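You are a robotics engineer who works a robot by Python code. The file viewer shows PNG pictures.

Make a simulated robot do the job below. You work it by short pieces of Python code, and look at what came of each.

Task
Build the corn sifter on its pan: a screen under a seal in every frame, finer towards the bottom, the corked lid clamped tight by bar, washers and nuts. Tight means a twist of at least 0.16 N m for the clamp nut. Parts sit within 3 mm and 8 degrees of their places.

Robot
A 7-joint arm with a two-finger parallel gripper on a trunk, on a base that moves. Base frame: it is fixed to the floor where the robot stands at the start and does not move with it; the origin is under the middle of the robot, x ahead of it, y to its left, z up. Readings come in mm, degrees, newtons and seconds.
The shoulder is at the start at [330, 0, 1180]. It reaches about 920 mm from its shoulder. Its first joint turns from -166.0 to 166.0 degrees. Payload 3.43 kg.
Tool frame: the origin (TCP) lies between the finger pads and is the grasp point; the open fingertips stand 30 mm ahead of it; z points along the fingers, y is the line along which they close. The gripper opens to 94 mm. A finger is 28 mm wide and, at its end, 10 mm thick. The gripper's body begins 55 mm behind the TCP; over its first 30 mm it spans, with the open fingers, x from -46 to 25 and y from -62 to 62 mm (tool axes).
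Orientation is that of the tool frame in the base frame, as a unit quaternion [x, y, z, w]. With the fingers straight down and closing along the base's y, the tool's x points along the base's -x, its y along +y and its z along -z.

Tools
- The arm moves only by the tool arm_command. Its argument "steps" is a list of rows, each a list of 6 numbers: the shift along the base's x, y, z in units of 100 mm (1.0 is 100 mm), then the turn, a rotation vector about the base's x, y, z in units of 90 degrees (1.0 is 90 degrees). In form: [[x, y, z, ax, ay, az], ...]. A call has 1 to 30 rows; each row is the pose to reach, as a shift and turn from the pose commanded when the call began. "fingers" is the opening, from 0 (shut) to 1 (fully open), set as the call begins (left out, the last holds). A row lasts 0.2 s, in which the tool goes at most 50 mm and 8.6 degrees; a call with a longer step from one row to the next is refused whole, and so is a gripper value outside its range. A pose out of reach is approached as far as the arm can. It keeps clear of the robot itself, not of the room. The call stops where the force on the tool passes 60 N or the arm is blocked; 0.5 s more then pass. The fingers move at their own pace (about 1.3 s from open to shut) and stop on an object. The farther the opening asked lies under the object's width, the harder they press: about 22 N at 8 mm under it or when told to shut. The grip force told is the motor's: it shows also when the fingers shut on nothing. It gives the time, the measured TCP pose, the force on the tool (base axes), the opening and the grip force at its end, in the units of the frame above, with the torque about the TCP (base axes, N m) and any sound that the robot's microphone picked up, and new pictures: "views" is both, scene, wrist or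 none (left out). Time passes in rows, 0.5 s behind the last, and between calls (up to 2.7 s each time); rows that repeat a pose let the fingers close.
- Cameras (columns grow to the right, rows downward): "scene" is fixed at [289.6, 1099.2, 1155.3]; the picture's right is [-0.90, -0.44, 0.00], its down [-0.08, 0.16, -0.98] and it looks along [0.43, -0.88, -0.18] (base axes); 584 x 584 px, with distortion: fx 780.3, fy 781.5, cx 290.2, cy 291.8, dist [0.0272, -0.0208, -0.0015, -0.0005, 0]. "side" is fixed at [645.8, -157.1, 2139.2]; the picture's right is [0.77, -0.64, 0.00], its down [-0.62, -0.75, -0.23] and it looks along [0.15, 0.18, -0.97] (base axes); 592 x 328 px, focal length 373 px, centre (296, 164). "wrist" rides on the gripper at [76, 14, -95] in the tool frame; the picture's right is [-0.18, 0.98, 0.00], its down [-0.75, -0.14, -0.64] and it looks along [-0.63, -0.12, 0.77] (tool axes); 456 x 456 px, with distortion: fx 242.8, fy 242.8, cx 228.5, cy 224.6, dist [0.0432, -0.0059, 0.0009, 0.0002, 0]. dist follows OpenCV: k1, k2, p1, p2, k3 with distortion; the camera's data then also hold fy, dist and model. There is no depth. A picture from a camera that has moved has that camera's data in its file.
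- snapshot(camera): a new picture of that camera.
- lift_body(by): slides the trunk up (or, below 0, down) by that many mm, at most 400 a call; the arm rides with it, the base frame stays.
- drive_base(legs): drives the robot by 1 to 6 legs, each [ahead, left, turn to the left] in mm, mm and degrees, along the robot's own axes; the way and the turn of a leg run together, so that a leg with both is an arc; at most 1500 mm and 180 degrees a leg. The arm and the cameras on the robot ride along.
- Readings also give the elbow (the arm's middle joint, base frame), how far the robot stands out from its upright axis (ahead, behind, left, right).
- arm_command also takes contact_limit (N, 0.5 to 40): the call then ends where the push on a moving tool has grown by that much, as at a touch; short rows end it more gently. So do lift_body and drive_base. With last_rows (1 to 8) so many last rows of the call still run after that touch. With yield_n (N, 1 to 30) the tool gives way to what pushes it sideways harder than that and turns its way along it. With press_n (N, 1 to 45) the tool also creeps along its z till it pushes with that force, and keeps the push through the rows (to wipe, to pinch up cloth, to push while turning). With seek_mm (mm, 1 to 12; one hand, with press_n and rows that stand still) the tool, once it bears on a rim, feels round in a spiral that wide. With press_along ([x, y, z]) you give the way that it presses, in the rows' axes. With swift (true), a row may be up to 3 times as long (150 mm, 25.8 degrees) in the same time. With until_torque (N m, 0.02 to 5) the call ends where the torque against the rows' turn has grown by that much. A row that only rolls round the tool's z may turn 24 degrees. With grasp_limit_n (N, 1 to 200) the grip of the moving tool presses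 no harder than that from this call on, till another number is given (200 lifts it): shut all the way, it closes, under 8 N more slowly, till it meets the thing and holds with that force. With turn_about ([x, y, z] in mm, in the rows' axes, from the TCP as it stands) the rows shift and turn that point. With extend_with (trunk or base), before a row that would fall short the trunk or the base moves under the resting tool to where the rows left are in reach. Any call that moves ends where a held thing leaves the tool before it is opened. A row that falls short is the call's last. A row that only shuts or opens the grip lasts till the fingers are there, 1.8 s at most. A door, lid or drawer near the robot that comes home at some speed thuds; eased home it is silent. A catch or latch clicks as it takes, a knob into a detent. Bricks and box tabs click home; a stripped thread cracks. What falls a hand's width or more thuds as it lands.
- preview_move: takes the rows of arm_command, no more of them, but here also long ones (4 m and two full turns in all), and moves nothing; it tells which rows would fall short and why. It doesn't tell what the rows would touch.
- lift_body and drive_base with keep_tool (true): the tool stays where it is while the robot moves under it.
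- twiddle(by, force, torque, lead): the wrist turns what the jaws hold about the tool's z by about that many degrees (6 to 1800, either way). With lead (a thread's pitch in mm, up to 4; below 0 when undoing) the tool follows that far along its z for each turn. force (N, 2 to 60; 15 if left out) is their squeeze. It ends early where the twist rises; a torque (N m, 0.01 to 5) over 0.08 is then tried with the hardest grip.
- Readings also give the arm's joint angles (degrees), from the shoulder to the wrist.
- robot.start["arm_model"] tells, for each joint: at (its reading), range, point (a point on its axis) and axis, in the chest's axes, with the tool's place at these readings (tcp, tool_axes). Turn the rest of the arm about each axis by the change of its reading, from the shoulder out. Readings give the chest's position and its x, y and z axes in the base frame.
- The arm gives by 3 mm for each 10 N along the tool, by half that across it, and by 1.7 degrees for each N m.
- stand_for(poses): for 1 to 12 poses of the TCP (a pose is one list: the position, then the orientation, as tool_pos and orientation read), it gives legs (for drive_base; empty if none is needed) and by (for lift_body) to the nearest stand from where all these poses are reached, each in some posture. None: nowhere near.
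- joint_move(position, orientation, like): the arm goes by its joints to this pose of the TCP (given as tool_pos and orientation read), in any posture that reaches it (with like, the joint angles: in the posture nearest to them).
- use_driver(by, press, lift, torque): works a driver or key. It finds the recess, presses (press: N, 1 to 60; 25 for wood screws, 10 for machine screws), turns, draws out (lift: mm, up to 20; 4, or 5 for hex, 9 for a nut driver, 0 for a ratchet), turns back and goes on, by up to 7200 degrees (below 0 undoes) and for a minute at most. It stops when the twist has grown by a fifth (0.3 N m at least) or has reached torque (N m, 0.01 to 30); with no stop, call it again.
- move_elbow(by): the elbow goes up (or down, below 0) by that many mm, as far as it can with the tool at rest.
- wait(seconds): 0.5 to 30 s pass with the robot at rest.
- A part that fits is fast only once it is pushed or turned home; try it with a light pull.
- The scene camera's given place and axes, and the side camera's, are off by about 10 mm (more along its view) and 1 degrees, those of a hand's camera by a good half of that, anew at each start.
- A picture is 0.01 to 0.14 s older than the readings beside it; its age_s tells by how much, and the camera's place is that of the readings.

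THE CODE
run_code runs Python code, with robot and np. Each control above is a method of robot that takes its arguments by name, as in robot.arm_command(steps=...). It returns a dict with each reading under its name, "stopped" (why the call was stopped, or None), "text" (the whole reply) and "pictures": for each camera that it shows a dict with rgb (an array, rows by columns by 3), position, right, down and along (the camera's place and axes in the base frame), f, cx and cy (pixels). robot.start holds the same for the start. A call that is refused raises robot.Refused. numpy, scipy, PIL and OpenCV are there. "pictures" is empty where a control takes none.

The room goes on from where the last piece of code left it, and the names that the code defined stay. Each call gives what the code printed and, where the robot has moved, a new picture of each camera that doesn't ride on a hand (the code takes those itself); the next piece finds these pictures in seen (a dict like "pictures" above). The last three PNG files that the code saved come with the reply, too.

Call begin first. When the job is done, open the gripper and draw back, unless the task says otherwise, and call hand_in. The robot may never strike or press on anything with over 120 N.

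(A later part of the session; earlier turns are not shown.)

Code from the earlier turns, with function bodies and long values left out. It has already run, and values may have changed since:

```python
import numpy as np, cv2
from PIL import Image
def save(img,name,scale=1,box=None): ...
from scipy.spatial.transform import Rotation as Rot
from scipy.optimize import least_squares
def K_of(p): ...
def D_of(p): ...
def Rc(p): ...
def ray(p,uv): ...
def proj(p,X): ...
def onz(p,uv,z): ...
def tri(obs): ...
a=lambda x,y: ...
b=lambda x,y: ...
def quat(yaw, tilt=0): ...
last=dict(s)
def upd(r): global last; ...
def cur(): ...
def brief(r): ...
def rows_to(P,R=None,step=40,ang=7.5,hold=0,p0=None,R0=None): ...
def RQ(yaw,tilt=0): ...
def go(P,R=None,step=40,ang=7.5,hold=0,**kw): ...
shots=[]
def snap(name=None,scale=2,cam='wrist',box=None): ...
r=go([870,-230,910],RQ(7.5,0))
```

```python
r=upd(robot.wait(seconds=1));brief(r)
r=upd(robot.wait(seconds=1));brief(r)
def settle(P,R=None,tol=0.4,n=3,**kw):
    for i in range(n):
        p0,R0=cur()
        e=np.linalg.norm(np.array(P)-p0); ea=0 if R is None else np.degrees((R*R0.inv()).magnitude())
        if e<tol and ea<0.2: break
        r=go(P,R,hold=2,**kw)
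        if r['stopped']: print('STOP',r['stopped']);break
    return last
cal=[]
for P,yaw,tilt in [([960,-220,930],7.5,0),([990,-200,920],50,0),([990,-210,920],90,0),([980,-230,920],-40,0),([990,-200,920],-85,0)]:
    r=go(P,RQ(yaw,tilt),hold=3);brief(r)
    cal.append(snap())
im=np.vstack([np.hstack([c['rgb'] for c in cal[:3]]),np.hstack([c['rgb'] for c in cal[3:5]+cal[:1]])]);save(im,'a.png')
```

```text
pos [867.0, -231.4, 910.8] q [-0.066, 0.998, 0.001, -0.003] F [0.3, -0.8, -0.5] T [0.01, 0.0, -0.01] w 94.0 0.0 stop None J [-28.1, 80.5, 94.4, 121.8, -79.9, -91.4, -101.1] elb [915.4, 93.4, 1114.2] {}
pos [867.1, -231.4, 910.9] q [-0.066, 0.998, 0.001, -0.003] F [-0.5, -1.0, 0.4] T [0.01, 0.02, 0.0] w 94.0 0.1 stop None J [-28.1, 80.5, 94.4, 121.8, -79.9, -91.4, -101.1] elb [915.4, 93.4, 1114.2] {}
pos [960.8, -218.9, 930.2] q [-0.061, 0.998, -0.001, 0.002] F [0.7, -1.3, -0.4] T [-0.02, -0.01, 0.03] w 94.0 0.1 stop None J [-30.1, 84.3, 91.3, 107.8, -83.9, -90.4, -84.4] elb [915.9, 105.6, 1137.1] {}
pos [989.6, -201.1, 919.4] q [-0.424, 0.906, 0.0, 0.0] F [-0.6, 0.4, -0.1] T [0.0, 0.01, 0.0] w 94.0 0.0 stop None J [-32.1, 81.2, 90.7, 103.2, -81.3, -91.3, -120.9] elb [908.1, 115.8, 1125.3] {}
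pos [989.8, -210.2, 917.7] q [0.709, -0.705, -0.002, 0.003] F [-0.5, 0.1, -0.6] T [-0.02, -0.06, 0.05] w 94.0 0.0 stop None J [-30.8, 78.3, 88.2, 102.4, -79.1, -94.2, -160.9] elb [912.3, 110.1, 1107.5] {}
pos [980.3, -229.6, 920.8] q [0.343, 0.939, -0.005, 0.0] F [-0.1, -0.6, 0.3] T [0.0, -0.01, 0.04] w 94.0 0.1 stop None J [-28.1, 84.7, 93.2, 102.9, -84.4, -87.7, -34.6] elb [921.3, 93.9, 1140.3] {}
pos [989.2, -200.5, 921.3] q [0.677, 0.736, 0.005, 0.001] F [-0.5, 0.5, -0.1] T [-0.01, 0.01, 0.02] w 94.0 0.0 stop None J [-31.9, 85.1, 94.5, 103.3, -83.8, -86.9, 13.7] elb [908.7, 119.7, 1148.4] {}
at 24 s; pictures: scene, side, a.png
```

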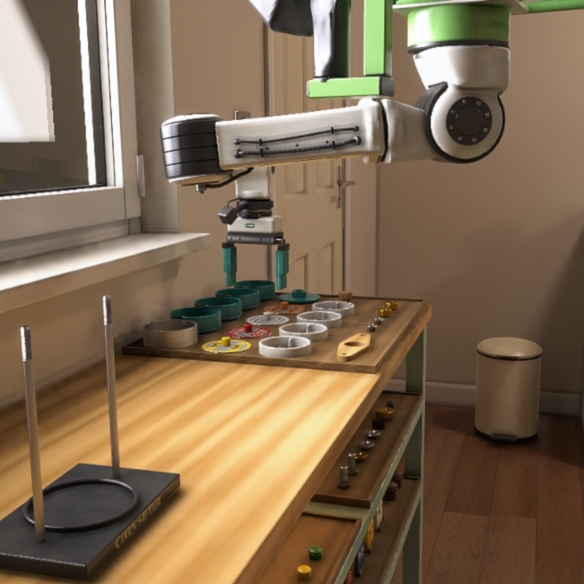

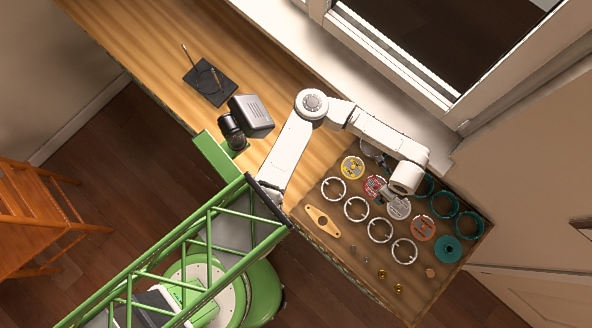

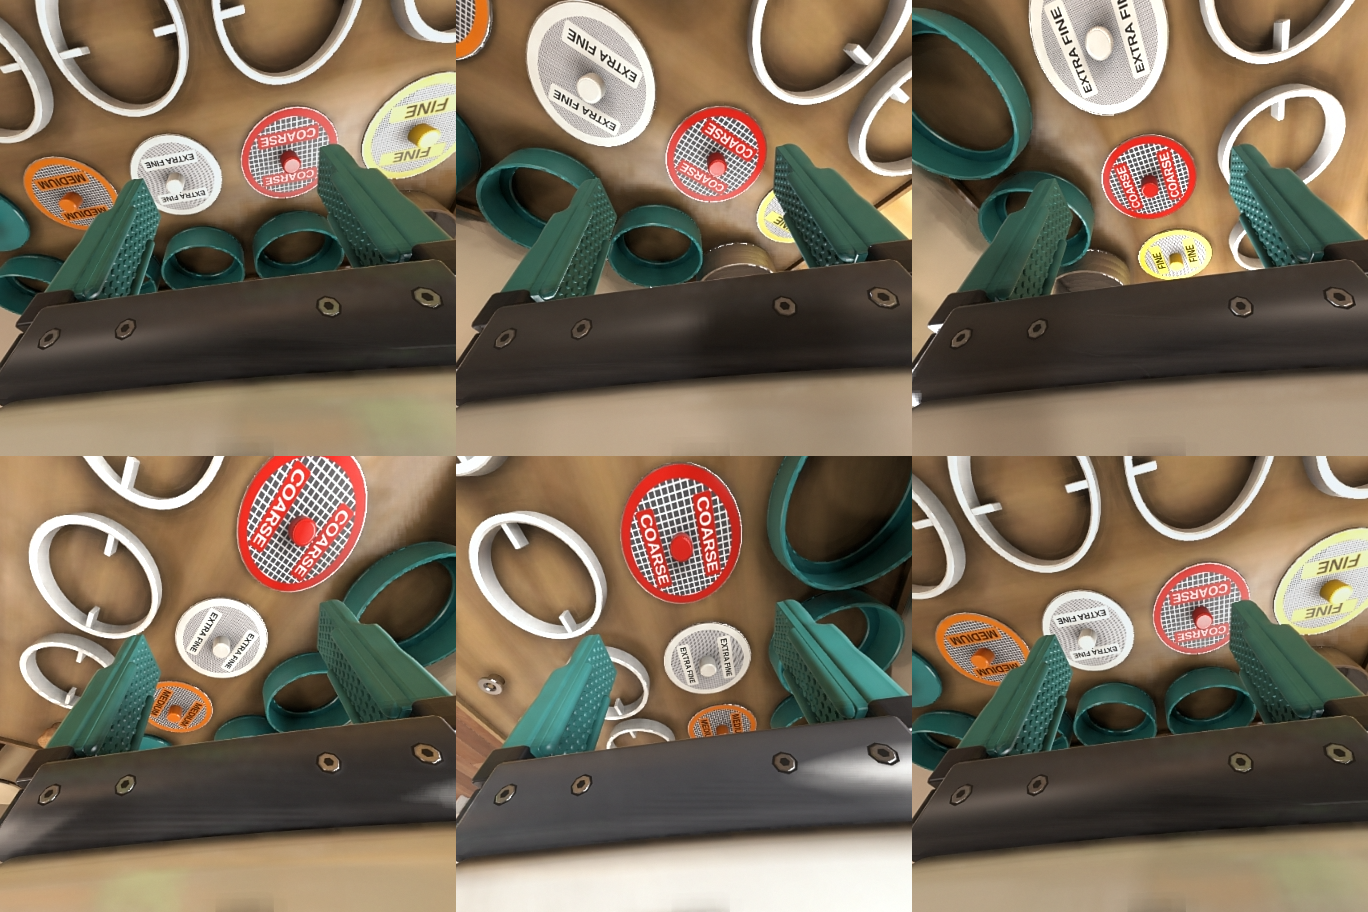

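```python
for P,yaw,tilt in [([985,-190,920],-130,0),([975,-220,920],-172.5,0),([980,-210,960],-90,20),([990,-220,940],-30,20),([1000,-220,920],7.5,25),([1000,-220,990],7.5,10),([990,-210,900],7.5,-15)]:
    r=go(P,RQ(yaw,tilt),hold=3);brief(r)
    cal.append(snap())
def ortho(p,c,half,z,res=0.25,hy=None):
    hy=hy or half
    xs=np.arange(half,-half,-res)+c[0]; ys=np.arange(hy,-hy,-res)+c[1]
    X,Y=np.meshgrid(xs,ys,indexing='ij')
    uv=proj(p,np.c_[X.ravel(),Y.ravel(),np.full(X.size,z)]).reshape(X.shape+(2,)).astype(np.float32)
    return cv2.remap(p['rgb'],uv[...,0],uv[...,1],cv2.INTER_CUBIC)
def tile(ims,n):
    ims=list(ims)
    while len(ims)%n: ims.append(np.zeros_like(ims[0]))
    return np.vstack([np.hstack(ims[i:i+n]) for i in range(0,len(ims),n)])
save(tile([ortho(c,[1012,-220],65,820,0.5,120) for c in cal],3),'a.png')
```

```text
pos [986.2, -190.8, 920.1] q [0.905, 0.425, 0.0, 0.0] F [-0.1, 0.4, 0.0] T [0.0, 0.0, 0.0] w 94.0 0.2 stop None J [-33.6, 85.4, 95.7, 104.4, -84.1, -85.6, 58.7] elb [903.5, 129.8, 1153.5] {}
pos [975.5, -219.0, 919.7] q [0.998, 0.064, -0.001, -0.001] F [0.2, 0.0, 0.6] T [0.01, 0.04, -0.05] w 94.0 0.0 stop None J [-29.1, 88.1, 96.5, 104.5, -86.6, -84.5, 97.3] elb [916.6, 103.2, 1161.2] {}
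pos [979.6, -209.1, 958.0] q [0.695, 0.698, 0.122, -0.121] F [0.4, -0.2, -0.7] T [0.03, -0.02, -0.02] w 94.0 0.1 stop None J [-19.2, 95.8, 99.0, 98.6, -90.4, -99.8, 11.6] elb [939.1, 41.4, 1209.4] {}
pos [989.5, -220.9, 942.2] q [0.258, 0.95, 0.045, -0.17] F [0.7, 0.5, -0.3] T [0.03, 0.0, -0.01] w 94.0 0.1 stop None J [-20.7, 90.6, 98.4, 86.7, -102.7, -98.2, -35.2] elb [937.5, 52.1, 1167.7] {}
pos [999.2, -219.2, 918.9] q [-0.066, 0.974, -0.016, -0.215] F [-0.6, 0.1, -0.3] T [-0.04, 0.0, -0.01] w 94.0 0.1 stop None J [-25.6, 86.1, 98.3, 82.7, -109.7, -92.1, -63.8] elb [924.6, 83.6, 1132.2] {}
pos [1000.4, -219.3, 989.9] q [-0.064, 0.994, -0.004, -0.088] F [-0.6, 0.1, 0.3] T [-0.02, -0.01, -0.03] w 94.0 0.0 stop None J [-27.7, 96.4, 93.2, 93.5, -105.7, -89.7, -72.1] elb [920.1, 94.3, 1198.9] {}
pos [989.4, -211.6, 900.3] q [-0.064, 0.989, 0.006, 0.132] F [1.0, -0.4, 0.4] T [0.01, 0.02, -0.02] w 94.0 0.0 stop None J [-28.5, 96.2, 101.8, 112.1, -75.7, -77.0, -93.6] elb [920.2, 98.9, 1189.1] {}
at 38 s; pictures: scene, side, a.png
```

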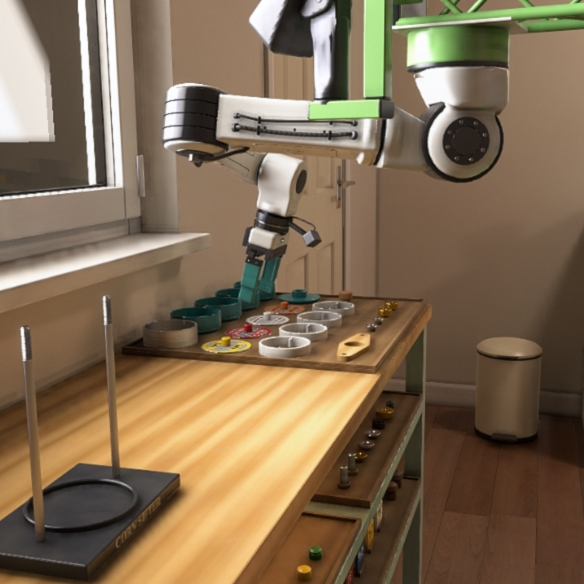

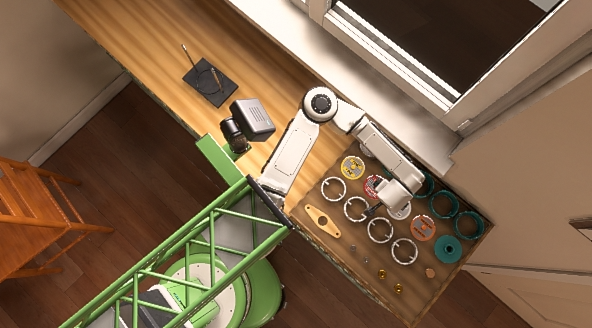

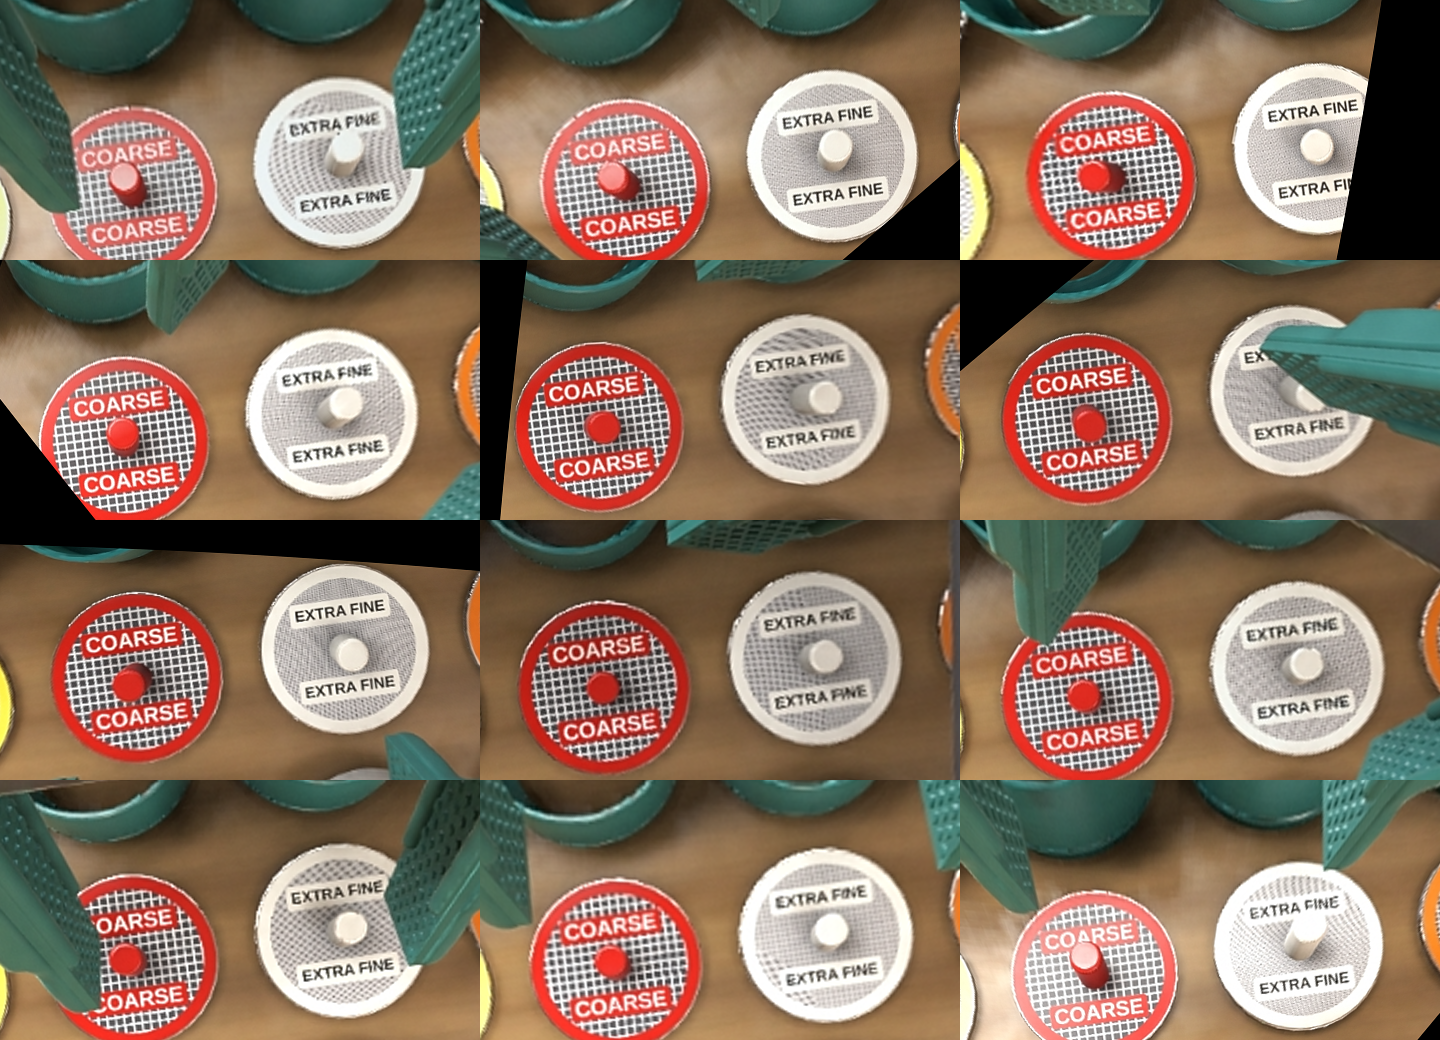

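```python
go([960,-220,950],RQ(7.5,0),hold=2)
res=0.25
def gray(im): return cv2.cvtColor(im,cv2.COLOR_RGB2GRAY).astype(np.float32)
CC=[1012,-220];H=75;HY=210
def o2w(col,row,c=CC,half=H,hy=HY,z=820,res=0.25): return np.array([c[0]+half-row*res,c[1]+hy-col*res,z])
allv=[shots[1],shots[2],shots[3],shots[4],shots[5]]+cal
print(len(shots))
O=[ortho(c,CC,H,820,res,HY) for c in allv]
save(tile([O[i] for i in (1,2,3,4)],1),'a.png',0.5)
```

```text
17
at 39 s; pictures: scene, side, a.png
```

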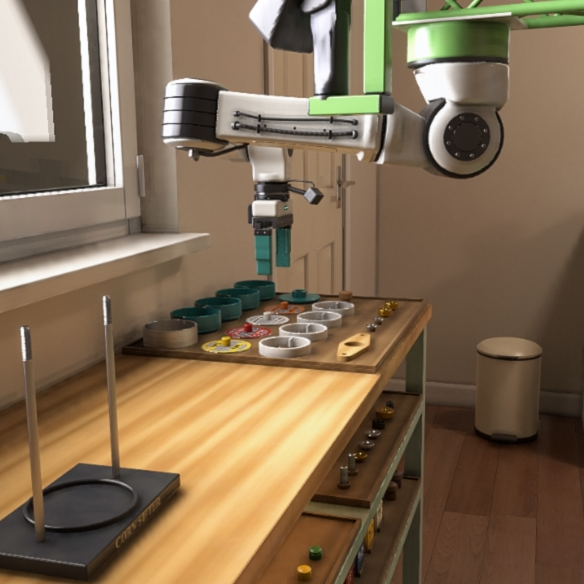

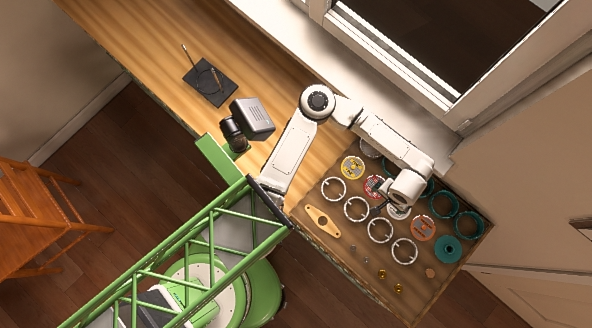

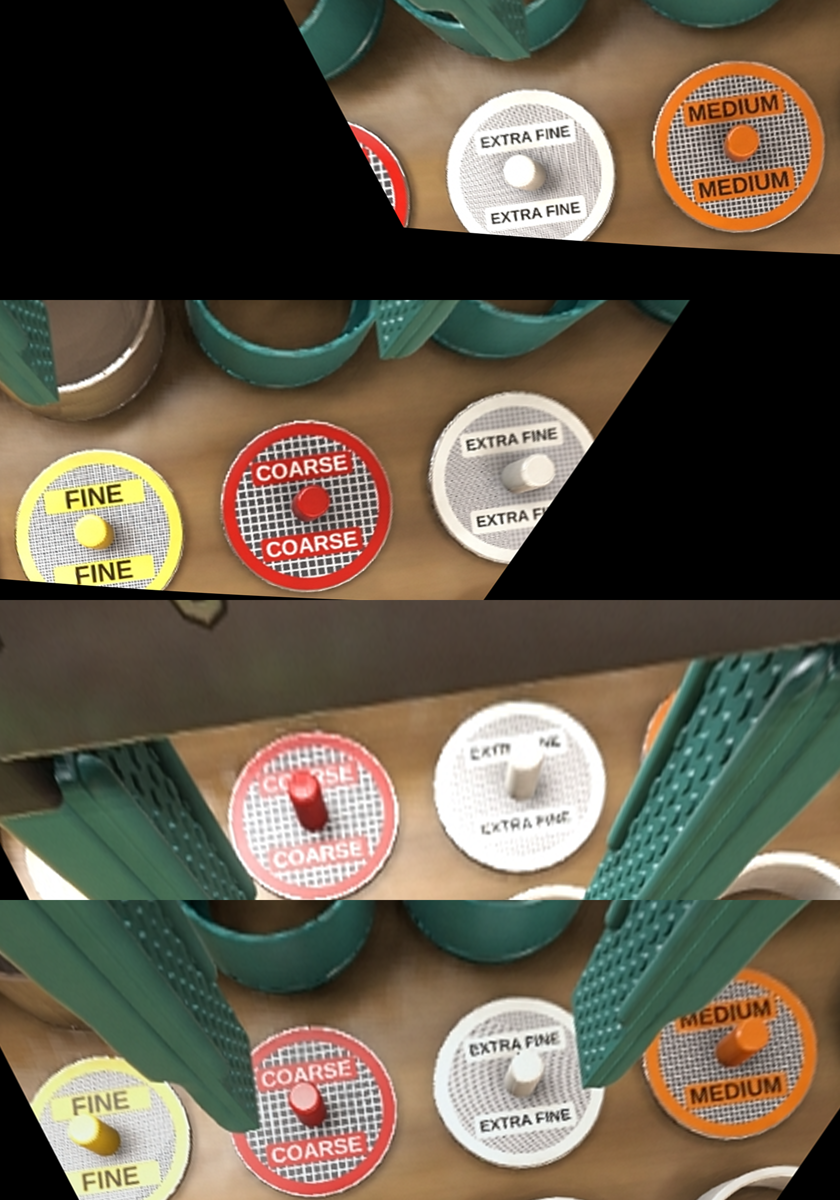

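```python
allv=[shots[1],shots[2],shots[3],shots[4]]+cal
O=[ortho(c,CC,H,820,res,HY) for c in allv]
T={'o1':(1,734,106),'o2':(1,744,184),'w1':(1,525,136),'w2':(1,535,213),'y1':(2,94,196),'y2':(2,104,271),'r1':(2,302,168),'r2':(2,312,243)}
def G(im): return cv2.GaussianBlur(im[...,1].astype(np.float32),(0,0),2)
obs=[]
for k,(vi,cx,cy) in T.items():
    cx*=2;cy*=2
    hw,hh=(70,24)
    t=G(O[vi])[cy-hh:cy+hh+1,cx-hw:cx+hw+1]
    out=[]
    for j,o in enumerate(O):
        g=np.pad(G(o),200,mode='edge'); m=70
        sub=g[200+cy-hh-m:200+cy+hh+1+m,200+cx-hw-m:200+cx+hw+1+m]
        M=cv2.matchTemplate(sub,t,cv2.TM_CCOEFF_NORMED)
        _,mx,_,(x,y)=cv2.minMaxLoc(M)
        if mx>0.8 and 0<x<2*m and 0<y<2*m:
            dx=0.5*(M[y,x-1]-M[y,x+1])/(M[y,x-1]-2*M[y,x]+M[y,x+1]);dy=0.5*(M[y-1,x]-M[y+1,x])/(M[y-1,x]-2*M[y,x]+M[y+1,x])
            W=o2w(cx+x+dx-m,cy+y+dy-m)
            obs.append((k,j,proj(allv[j],W)[0]));out.append(j)
    print(k,out)
keys=list(T)
def corr(p,c):
    # c: rotvec(deg, cam frame), translation (cam frame)
    q=dict(p);R=Rc(p)
    q['position']=np.array(p['position'])+R.T@np.array(c[3:6])
    R2=Rot.from_rotvec(c[:3],degrees=True).as_matrix()@R
    q['right'],q['down'],q['along']=R2
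    return q
def resid(x):
    cs=[corr(p,x[:6]) for p in allv];P=x[6:].reshape(-1,3)
    return np.concatenate([proj(cs[j],P[keys.index(k)])[0]-uv for k,j,uv in obs])
x0=np.r_[np.zeros(6),np.array([o2w(T[k][1]*2,T[k][2]*2) for k in keys]).ravel()]
sol=least_squares(resid,x0,loss='soft_l1',f_scale=0.5)
print(sol.x[:6].round(2));print(sol.x[6:].reshape(-1,3).round(1))
e=resid(sol.x).reshape(-1,2);print(np.sqrt((e**2).mean()))
for j in range(len(allv)):
    ee=e[[i for i,o in enumerate(obs) if o[1]==j]]
    if len(ee):print(j,len(ee),ee.mean(0).round(2),ee.std(0).round(2))
```

```text
o1 [0, 1, 4, 5, 7, 10, 14, 15]
o2 [0, 1, 4, 5, 7, 10, 13, 14, 15]
w1 [0, 1, 2, 4, 5, 6, 7, 8, 10, 11, 12, 13, 14, 15]
w2 [0, 1, 3, 4, 5, 7, 8, 9, 10, 11, 12, 13, 14, 15]
y1 [0, 2, 4, 6, 9, 11, 12, 14, 15]
y2 [0, 2, 4, 6, 9, 10, 12, 14, 15]
r1 [0, 1, 2, 4, 5, 6, 7, 8, 9, 10, 11, 12, 13, 14, 15]
r2 [0, 2, 3, 4, 5, 6, 7, 8, 9, 10, 11, 12, 13, 14, 15]
[-0.19 -0.53 -0.29 -3.21  3.56  5.6 ]
[[1045.  -380.6  807.7]
 [1001.5 -383.8  811.6]
 [1026.  -270.7  811.2]
 [ 986.3 -276.2  811.4]
 [ 997.5  -50.5  804.5]
 [ 957.2  -62.   814. ]
 [1011.1 -163.8  810.6]
 [ 972.  -169.   811.3]]
7.276415141040223
0 8 [ 0.21 -0.02] [0.6  0.62]
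1 5 [ 0.65 -2.52] [1.26 6.76]
2 5 [1.09 0.39] [1.95 0.3 ]
3 2 [-0.85 -0.18] [0.14 0.02]
4 8 [-0.49  1.07] [0.62 0.85]
5 6 [-10.29  -3.94] [18.43  7.63]
6 5 [-0.49 -0.01] [0.45 0.91]
7 6 [ 0.86 -0.22] [0.72 0.2 ]
8 4 [-0.72  0.48] [0.3  0.31]
9 5 [ 2.26 -0.47] [6.09 0.51]
10 7 [-4.36 -0.04] [10.96  0.75]
11 5 [-0.56  1.87] [0.16 3.27]
12 6 [-0.03  5.82] [ 1.57 14.45]
13 5 [ 0.05 -0.22] [0.19 0.12]
14 8 [1.42 0.8 ] [0.63 0.51]
15 8 [-3.75 -3.58] [17.38 11.15]
at 39 s; pictures: none, as the robot has not moved
```

```python
obs0=list(obs)
for thr in (5,3,2.2):
    e=resid(sol.x).reshape(-1,2)
    obs=[o for o,ee in zip(obs,e) if np.linalg.norm(ee)<thr]
    sol=least_squares(resid,sol.x,loss='soft_l1',f_scale=0.5)
print(len(obs0),len(obs))
print(sol.x[:6].round(2));print(sol.x[6:].reshape(-1,3).round(1))
e=resid(sol.x).reshape(-1,2);print(np.sqrt((e**2).mean()))
for j in range(len(allv)):
    ee=e[[i for i,o in enumerate(obs) if o[1]==j]]
    if len(ee):print(j,len(ee),ee.mean(0).round(2),ee.std(0).round(2))
J=sol.jac;print(np.sqrt(np.diag(np.linalg.inv(J.T@J)))[:9]*0.6)
CAL=sol.x[:6].copy()
save(tile([ortho(corr(c,CAL),[1005,-220],65,811.3,0.5,120) for c in cal],3),'a.png')
```

```text
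93 82
[-0.23 -0.55 -0.32 -3.34  3.55  5.74]
[[1041.3 -379.   811. ]
 [1001.2 -384.4  810.7]
 [1026.  -270.7  811. ]
 [ 986.2 -276.2  811.2]
 [ 996.1  -55.8  810.1]
 [ 956.9  -61.5  810.9]
 [1010.7 -163.8  811.1]
 [ 972.  -169.   811.1]]
0.5886665806490254
0 8 [-0.16 -0.28] [0.13 0.17]
1 4 [ 0.08 -0.14] [0.11 0.15]
2 5 [0.08 0.29] [0.13 0.43]
3 2 [-0.8  -0.16] [0.15 0.01]
4 8 [-1.1   0.94] [0.4  0.18]
5 4 [0.87 0.03] [0.16 0.14]
6 5 [-0.19 -0.08] [0.21 0.25]
7 6 [ 0.45 -0.21] [0.09 0.2 ]
8 4 [-0.84  0.59] [0.31 0.24]
9 4 [-0.44 -0.44] [0.15 0.16]
10 5 [ 1.35 -0.21] [0.14 0.09]
11 4 [-0.65  0.37] [0.11 0.18]
12 5 [-0.11 -0.32] [0.13 0.07]
13 5 [ 0.14 -0.24] [0.11 0.05]
14 8 [0.89 0.51] [0.13 0.13]
15 5 [ 0.02 -0.09] [0.21 0.16]
[0.09722634 0.08538085 0.07248695 0.38175368 0.52487969 0.37701627
 0.51735744 0.54788505 0.99845293]
at 39 s; pictures: a.png
```

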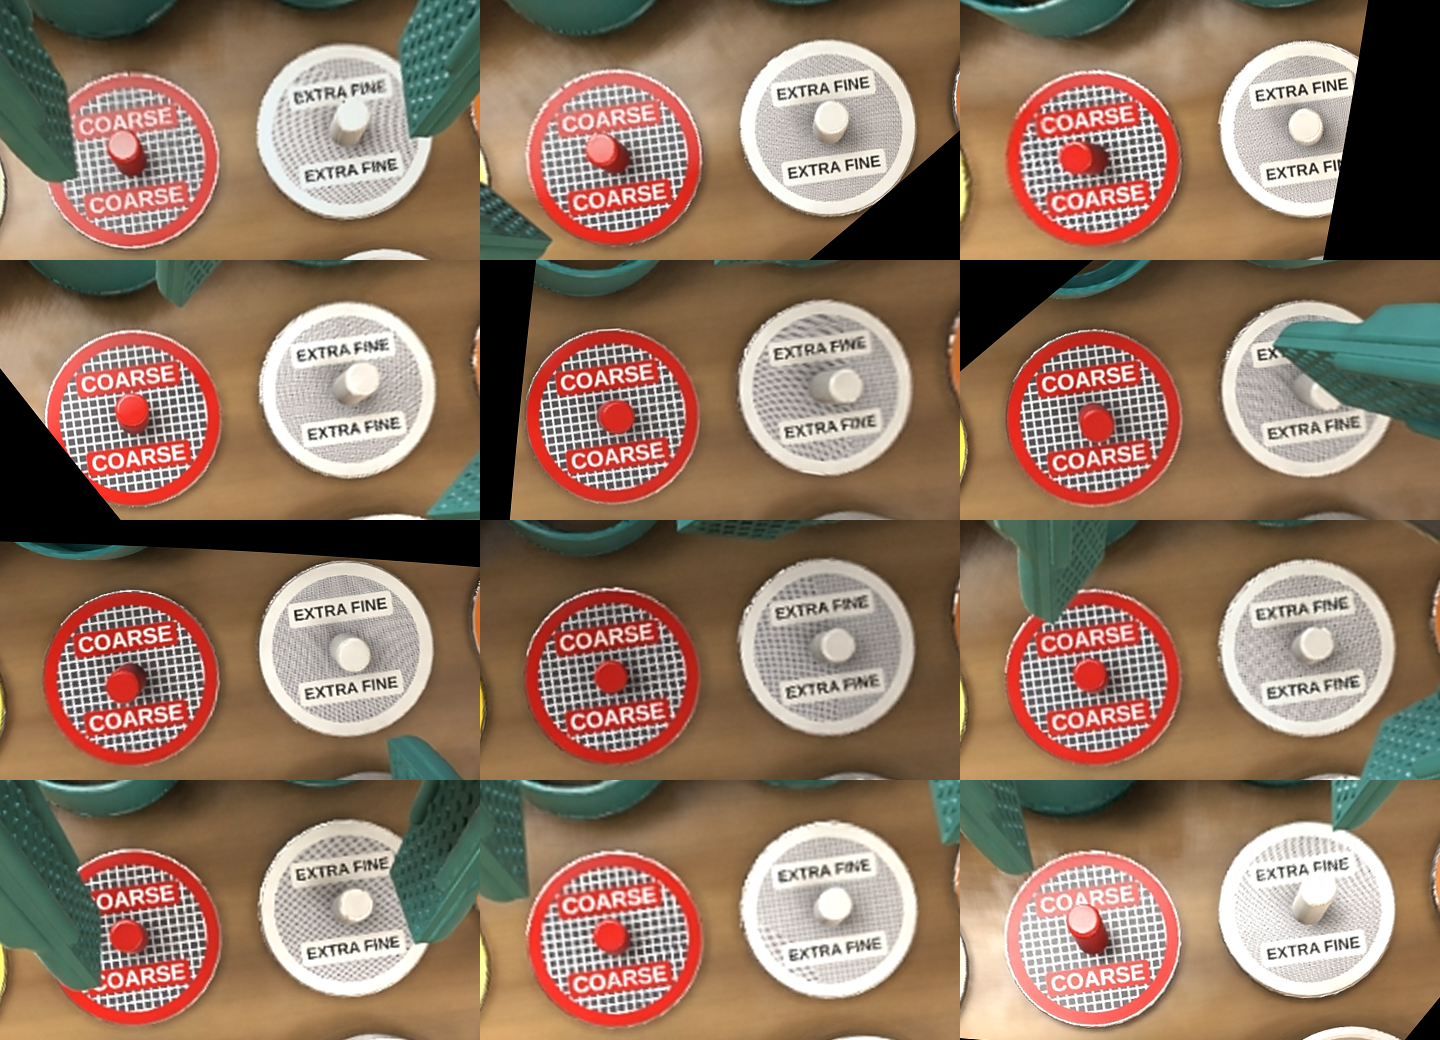

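```python
_snap=snap
def snap(name=None,scale=2,box=None):
    p=robot.snapshot(camera='wrist')['pictures']['wrist']
    p['tcp']=cur()[0];p['R']=cur()[1]
    shots.append(p);q=corr(p,CAL)
    if name: save(p['rgb'],name,scale,box)
    return q
def circ(c,r,n=120,R=None,a0=0,a1=360):
    t=np.radians(np.linspace(a0,a1,n,endpoint=False));P=np.c_[r*np.cos(t),r*np.sin(t),0*t]
    if R is not None: P=R.apply(P)
    return P+np.array(c,float)
def overlay(p,curves,name=None,scale=4,box=None,cols=None):
    im=p['rgb']
    if box is None:
        uv=np.vstack([proj(p,c) for c in curves]);lo=np.maximum(uv.min(0)-15,0).astype(int);hi=np.minimum(uv.max(0)+15,im.shape[1::-1]).astype(int);box=(lo[0],lo[1],hi[0],hi[1])
    c=np.ascontiguousarray(im[box[1]:box[3],box[0]:box[2]])
    c=cv2.resize(c,None,fx=scale,fy=scale,interpolation=cv2.INTER_CUBIC)
    pal=[(255,0,0),(255,255,0),(0,255,0),(255,0,255),(0,128,255),(255,128,0)]
    for i,cv in enumerate(curves):
        for u,v in proj(p,cv):
            cv2.circle(c,(int(round((u-box[0]+.5)*scale-.5)),int(round((v-box[1]+.5)*scale-.5))),1,pal[i%6],-1)
    if name: Image.fromarray(c).save(name)
    return c
r=go([1085,-330,905],RQ(7.5,0),hold=3);brief(r);f1=snap('a.png',5,(100,60,380,290))
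r=go([1020,-330,890],RQ(7.5,-20),hold=3);brief(r);f2=snap('b.png',5,(100,30,380,260))
```

```text
pos [1083.7, -329.8, 907.1] q [-0.065, 0.998, 0.003, -0.002] F [-1.0, 0.4, 0.5] T [0.0, 0.01, 0.0] w 94.0 0.1 stop None J [-7.6, 89.0, 97.5, 69.1, -91.8, -82.9, -68.6] elb [949.6, -30.7, 1155.3] {}
pos [1020.9, -331.5, 887.7] q [-0.064, 0.982, 0.008, 0.175] F [-0.4, 0.2, 0.1] T [-0.01, 0.01, -0.02] w 94.0 0.1 stop None J [-8.5, 95.0, 104.5, 95.5, -73.0, -76.7, -98.1] elb [948.9, -21.5, 1185.0] {}
at 42 s; pictures: scene, side, a.png, b.png
```

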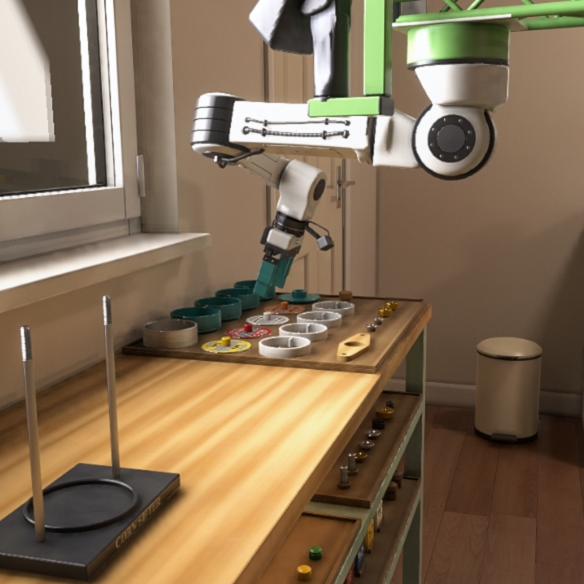

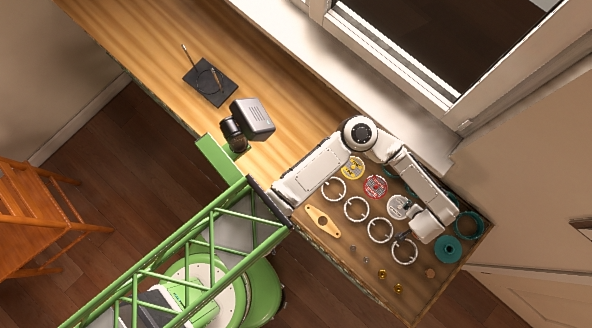

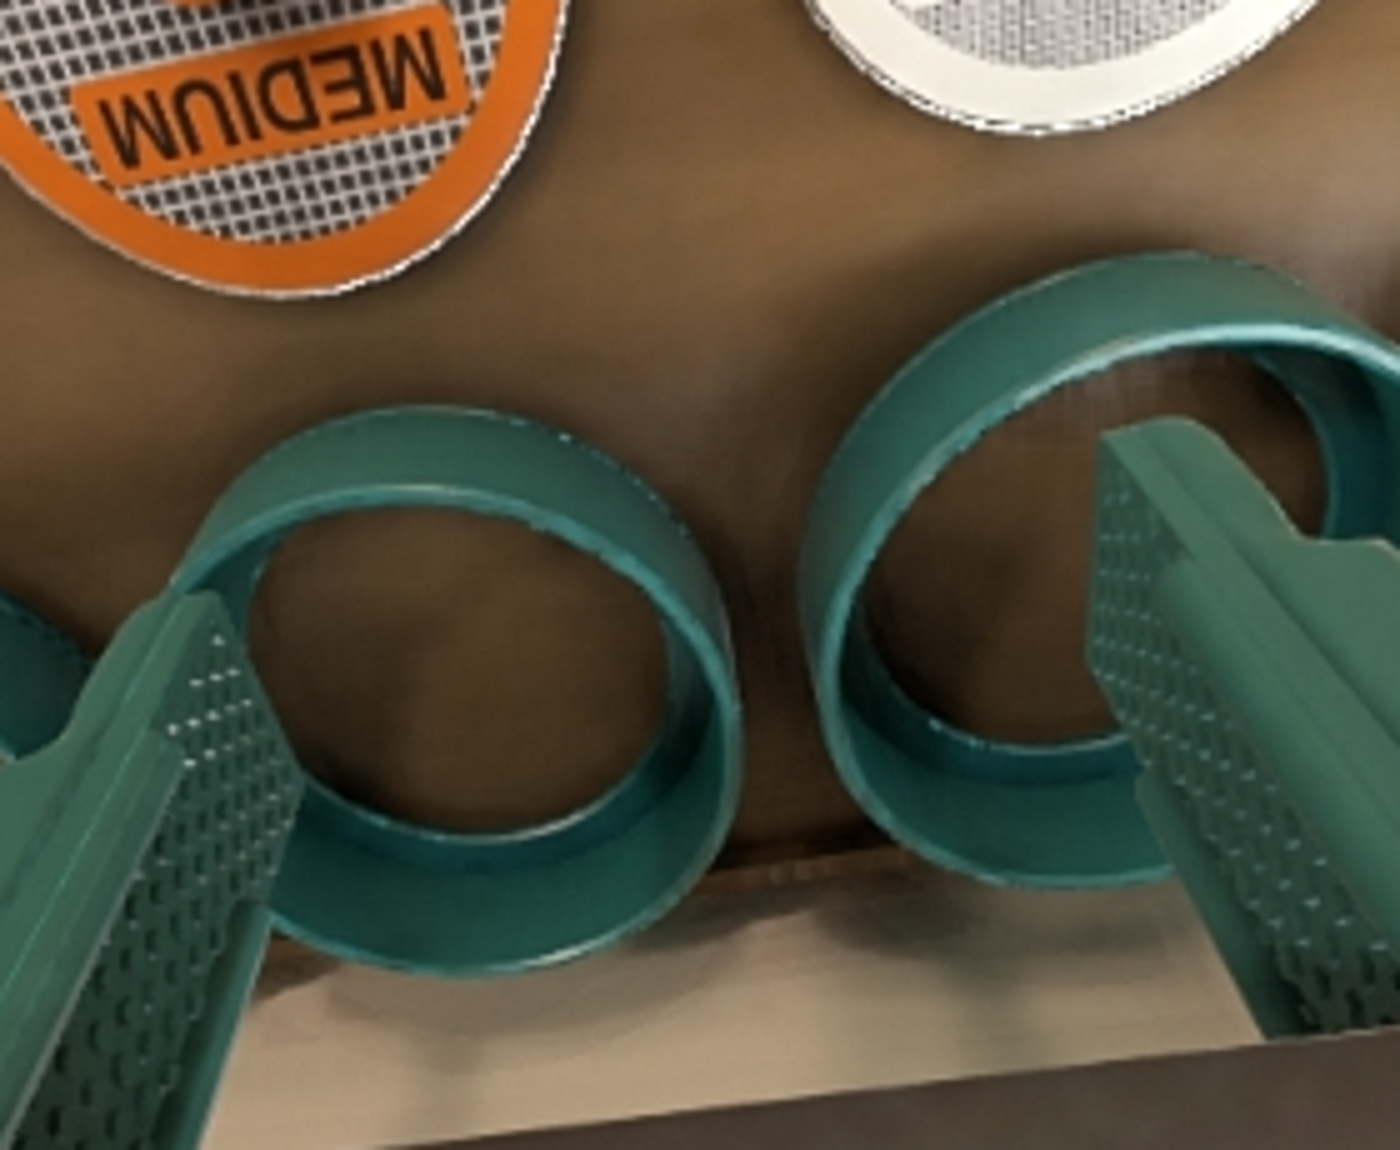

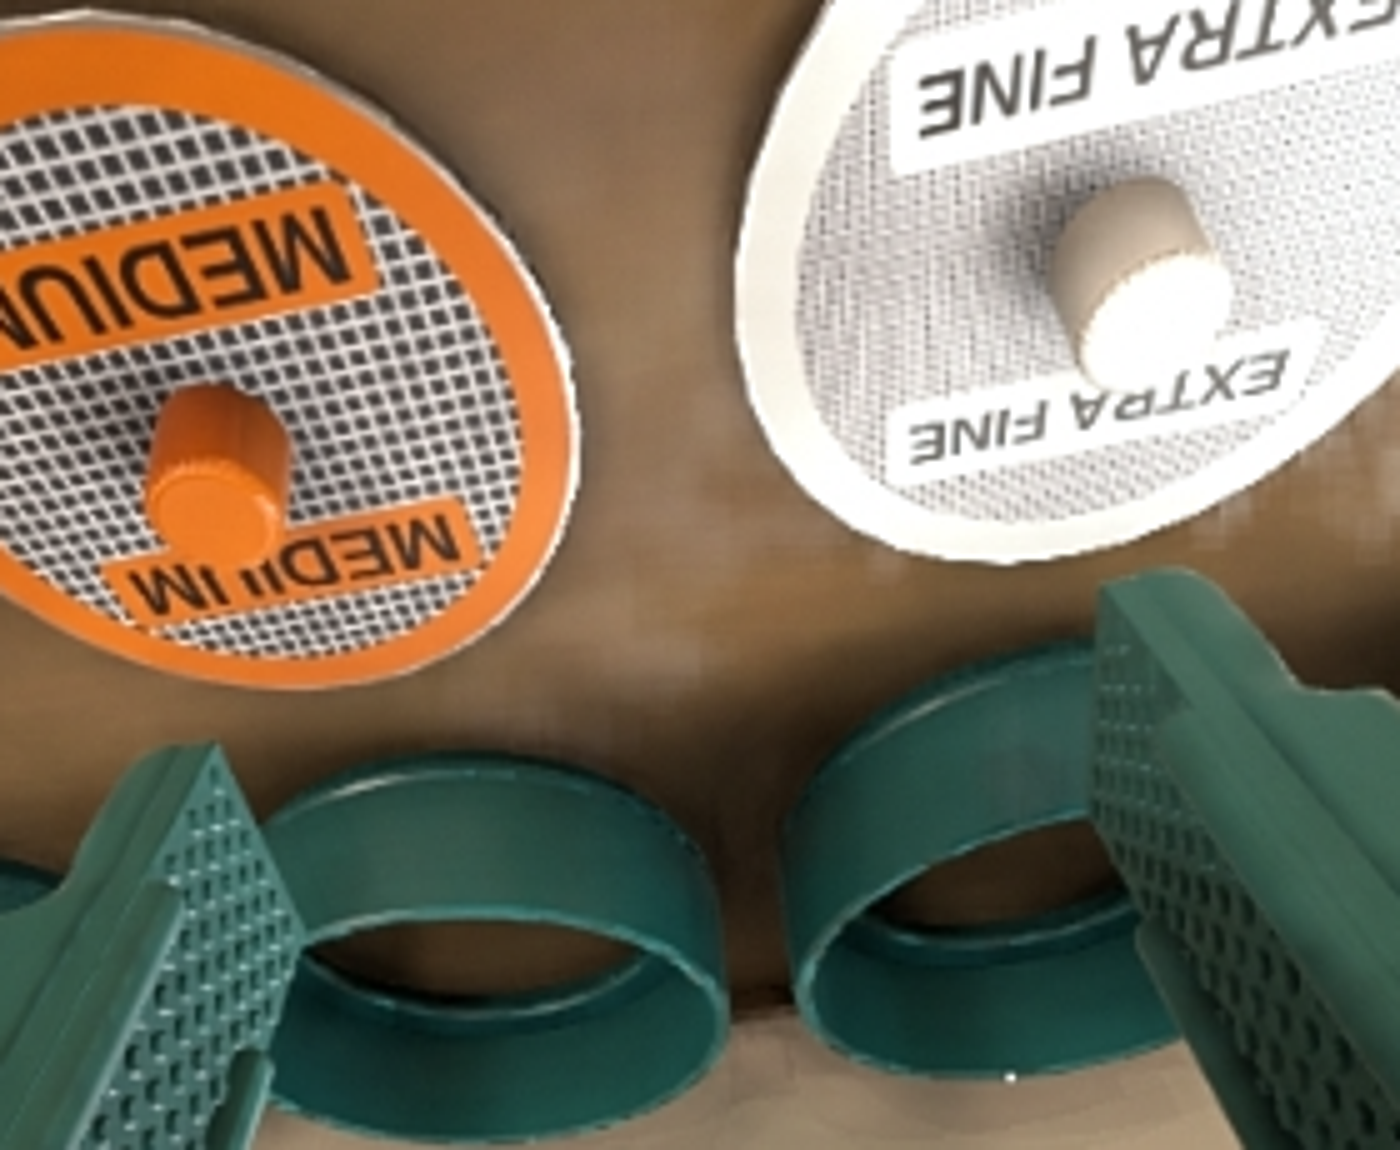

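```python
def px(pts,org,sc): return (np.array(pts,float)+.5)/sc-.5+np.array(org)
def fitc(views,x0,fix={}):
    # views: list of (cam, uv array); x=(cx,cy,z,r)
    free=[i for i in range(4) if i not in fix]
    def full(y):
        x=np.array(x0,float);x[free]=y
        for i,v in fix.items():x[i]=v
        return x
    def f(y):
        x=full(y);out=[]
        for p,uv in views:
            W=onz(p,np.atleast_2d(uv),x[2]);out.append(np.linalg.norm(W[:,:2]-x[:2],axis=1)-x[3])
        return np.concatenate(out)
    s_=least_squares(f,np.array(x0,float)[free],loss='soft_l1',f_scale=0.4)
    return full(s_.x),np.abs(s_.fun).mean()
A=lambda p:px(p,(100,60),5);B=lambda p:px(p,(100,30),5)
top=fitc([(f1,A([(742,740),(700,862),(600,945),(480,976),(350,955),(272,918),(250,525),(420,483),(560,517),(660,580)])),
 (f2,B([(729,1020),(660,1098),(560,1133),(470,1142),(350,1130),(270,1107),(470,903),(360,917),(600,924),(690,968)]))],[1135,-360,845,48]);print('top outer',top)
print('top inner',fitc([(f1,A([(420,503),(300,522),(560,540),(660,605),(722,720)])),(f2,B([(470,918),(360,930),(600,940),(690,985)]))],[1135,-360,845,45],{0:top[0][0],1:top[0][1],2:top[0][2]}))
print('ledge inner',fitc([(f1,A([(480,838),(400,828),(320,790),(580,820),(650,755),(668,680)])),(f2,B([(480,1010),(400,1002),(330,978),(570,998),(630,968)]))],[1135,-360,815,38],{0:top[0][0],1:top[0][1]}))
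print('ledge outer',fitc([(f1,A([(480,872),(400,863),(310,825),(590,850),(680,775)])),(f2,B([(480,1033),(400,1027),(320,1000),(580,1020),(640,990)]))],[1135,-360,815,45],{0:top[0][0],1:top[0][1]}))
print('body bottom',fitc([(f1,A([(440,408),(330,425),(250,478),(560,435),(660,505)])),(f2,B([(450,767),(350,782),(290,812),(560,778),(640,810)]))],[1135,-360,815,48],{0:top[0][0],1:top[0][1],3:top[0][3]}))
print('foot',fitc([(f2,B([(450,750),(370,762),(540,760)]))],[1135,-360,809,44],{0:top[0][0],1:top[0][1],3:44}))
```

```text
top outer (array([1124.87108253, -365.42421086,  844.04198819,   46.94767294]), np.float64(0.46421849213517347))
top inner (array([1124.87108253, -365.42421086,  844.04198819,   43.95153278]), np.float64(0.515388864698396))
ledge inner (array([1124.87108253, -365.42421086,  815.46563496,   38.85100902]), np.float64(0.5548661406197233))
ledge outer (array([1124.87108253, -365.42421086,  817.54230656,   45.74396564]), np.float64(0.5051481174970384))
body bottom (array([1124.87108253, -365.42421086,  816.44118845,   46.94767294]), np.float64(0.3324817636630783))
foot (array([1124.87108253, -365.42421086,  810.26824653,   44.        ]), np.float64(0.18141207149191985))
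at 42 s; pictures: none, as the robot has not moved
```

```python
go([1010,-350,930],RQ(7.5,0),hold=0)
r=go([990,-480,900],RQ(7.5,0),hold=3);brief(r);l1=snap('a.png',4,(60,0,380,290))
r=go([905,-485,890],RQ(7.5,-20),hold=3);brief(r);l2=snap('b.png',4,(60,0,380,290))
r=go([915,-290,890],RQ(7.5,0),hold=3);brief(r);s1=snap('c.png',4,(60,0,380,290))
```

```text
pos [989.7, -479.7, 897.8] q [-0.066, 0.998, 0.001, 0.0] F [-0.7, -1.0, -0.1] T [-0.01, 0.02, 0.0] w 94.0 0.1 stop None J [12.1, 88.6, 98.3, 63.6, -92.5, -82.0, -82.8] elb [932.3, -155.9, 1147.5] {}
pos [906.2, -485.3, 890.2] q [-0.065, 0.983, 0.01, 0.174] F [-0.3, 0.0, -0.1] T [-0.01, 0.02, 0.0] w 94.0 0.2 stop None J [17.9, 95.6, 106.4, 85.4, -77.9, -81.3, -112.9] elb [917.2, -191.6, 1188.1] {}
pos [913.6, -288.0, 890.4] q [-0.064, 0.998, 0.0, -0.001] F [0.1, -0.4, 0.1] T [0.02, 0.02, -0.02] w 94.0 0.1 stop None J [-17.2, 92.5, 103.8, 107.9, -88.2, -76.1, -97.7] elb [940.5, 31.7, 1177.0] {}
at 49 s; pictures: scene, side, a.png, b.png, c.png
```

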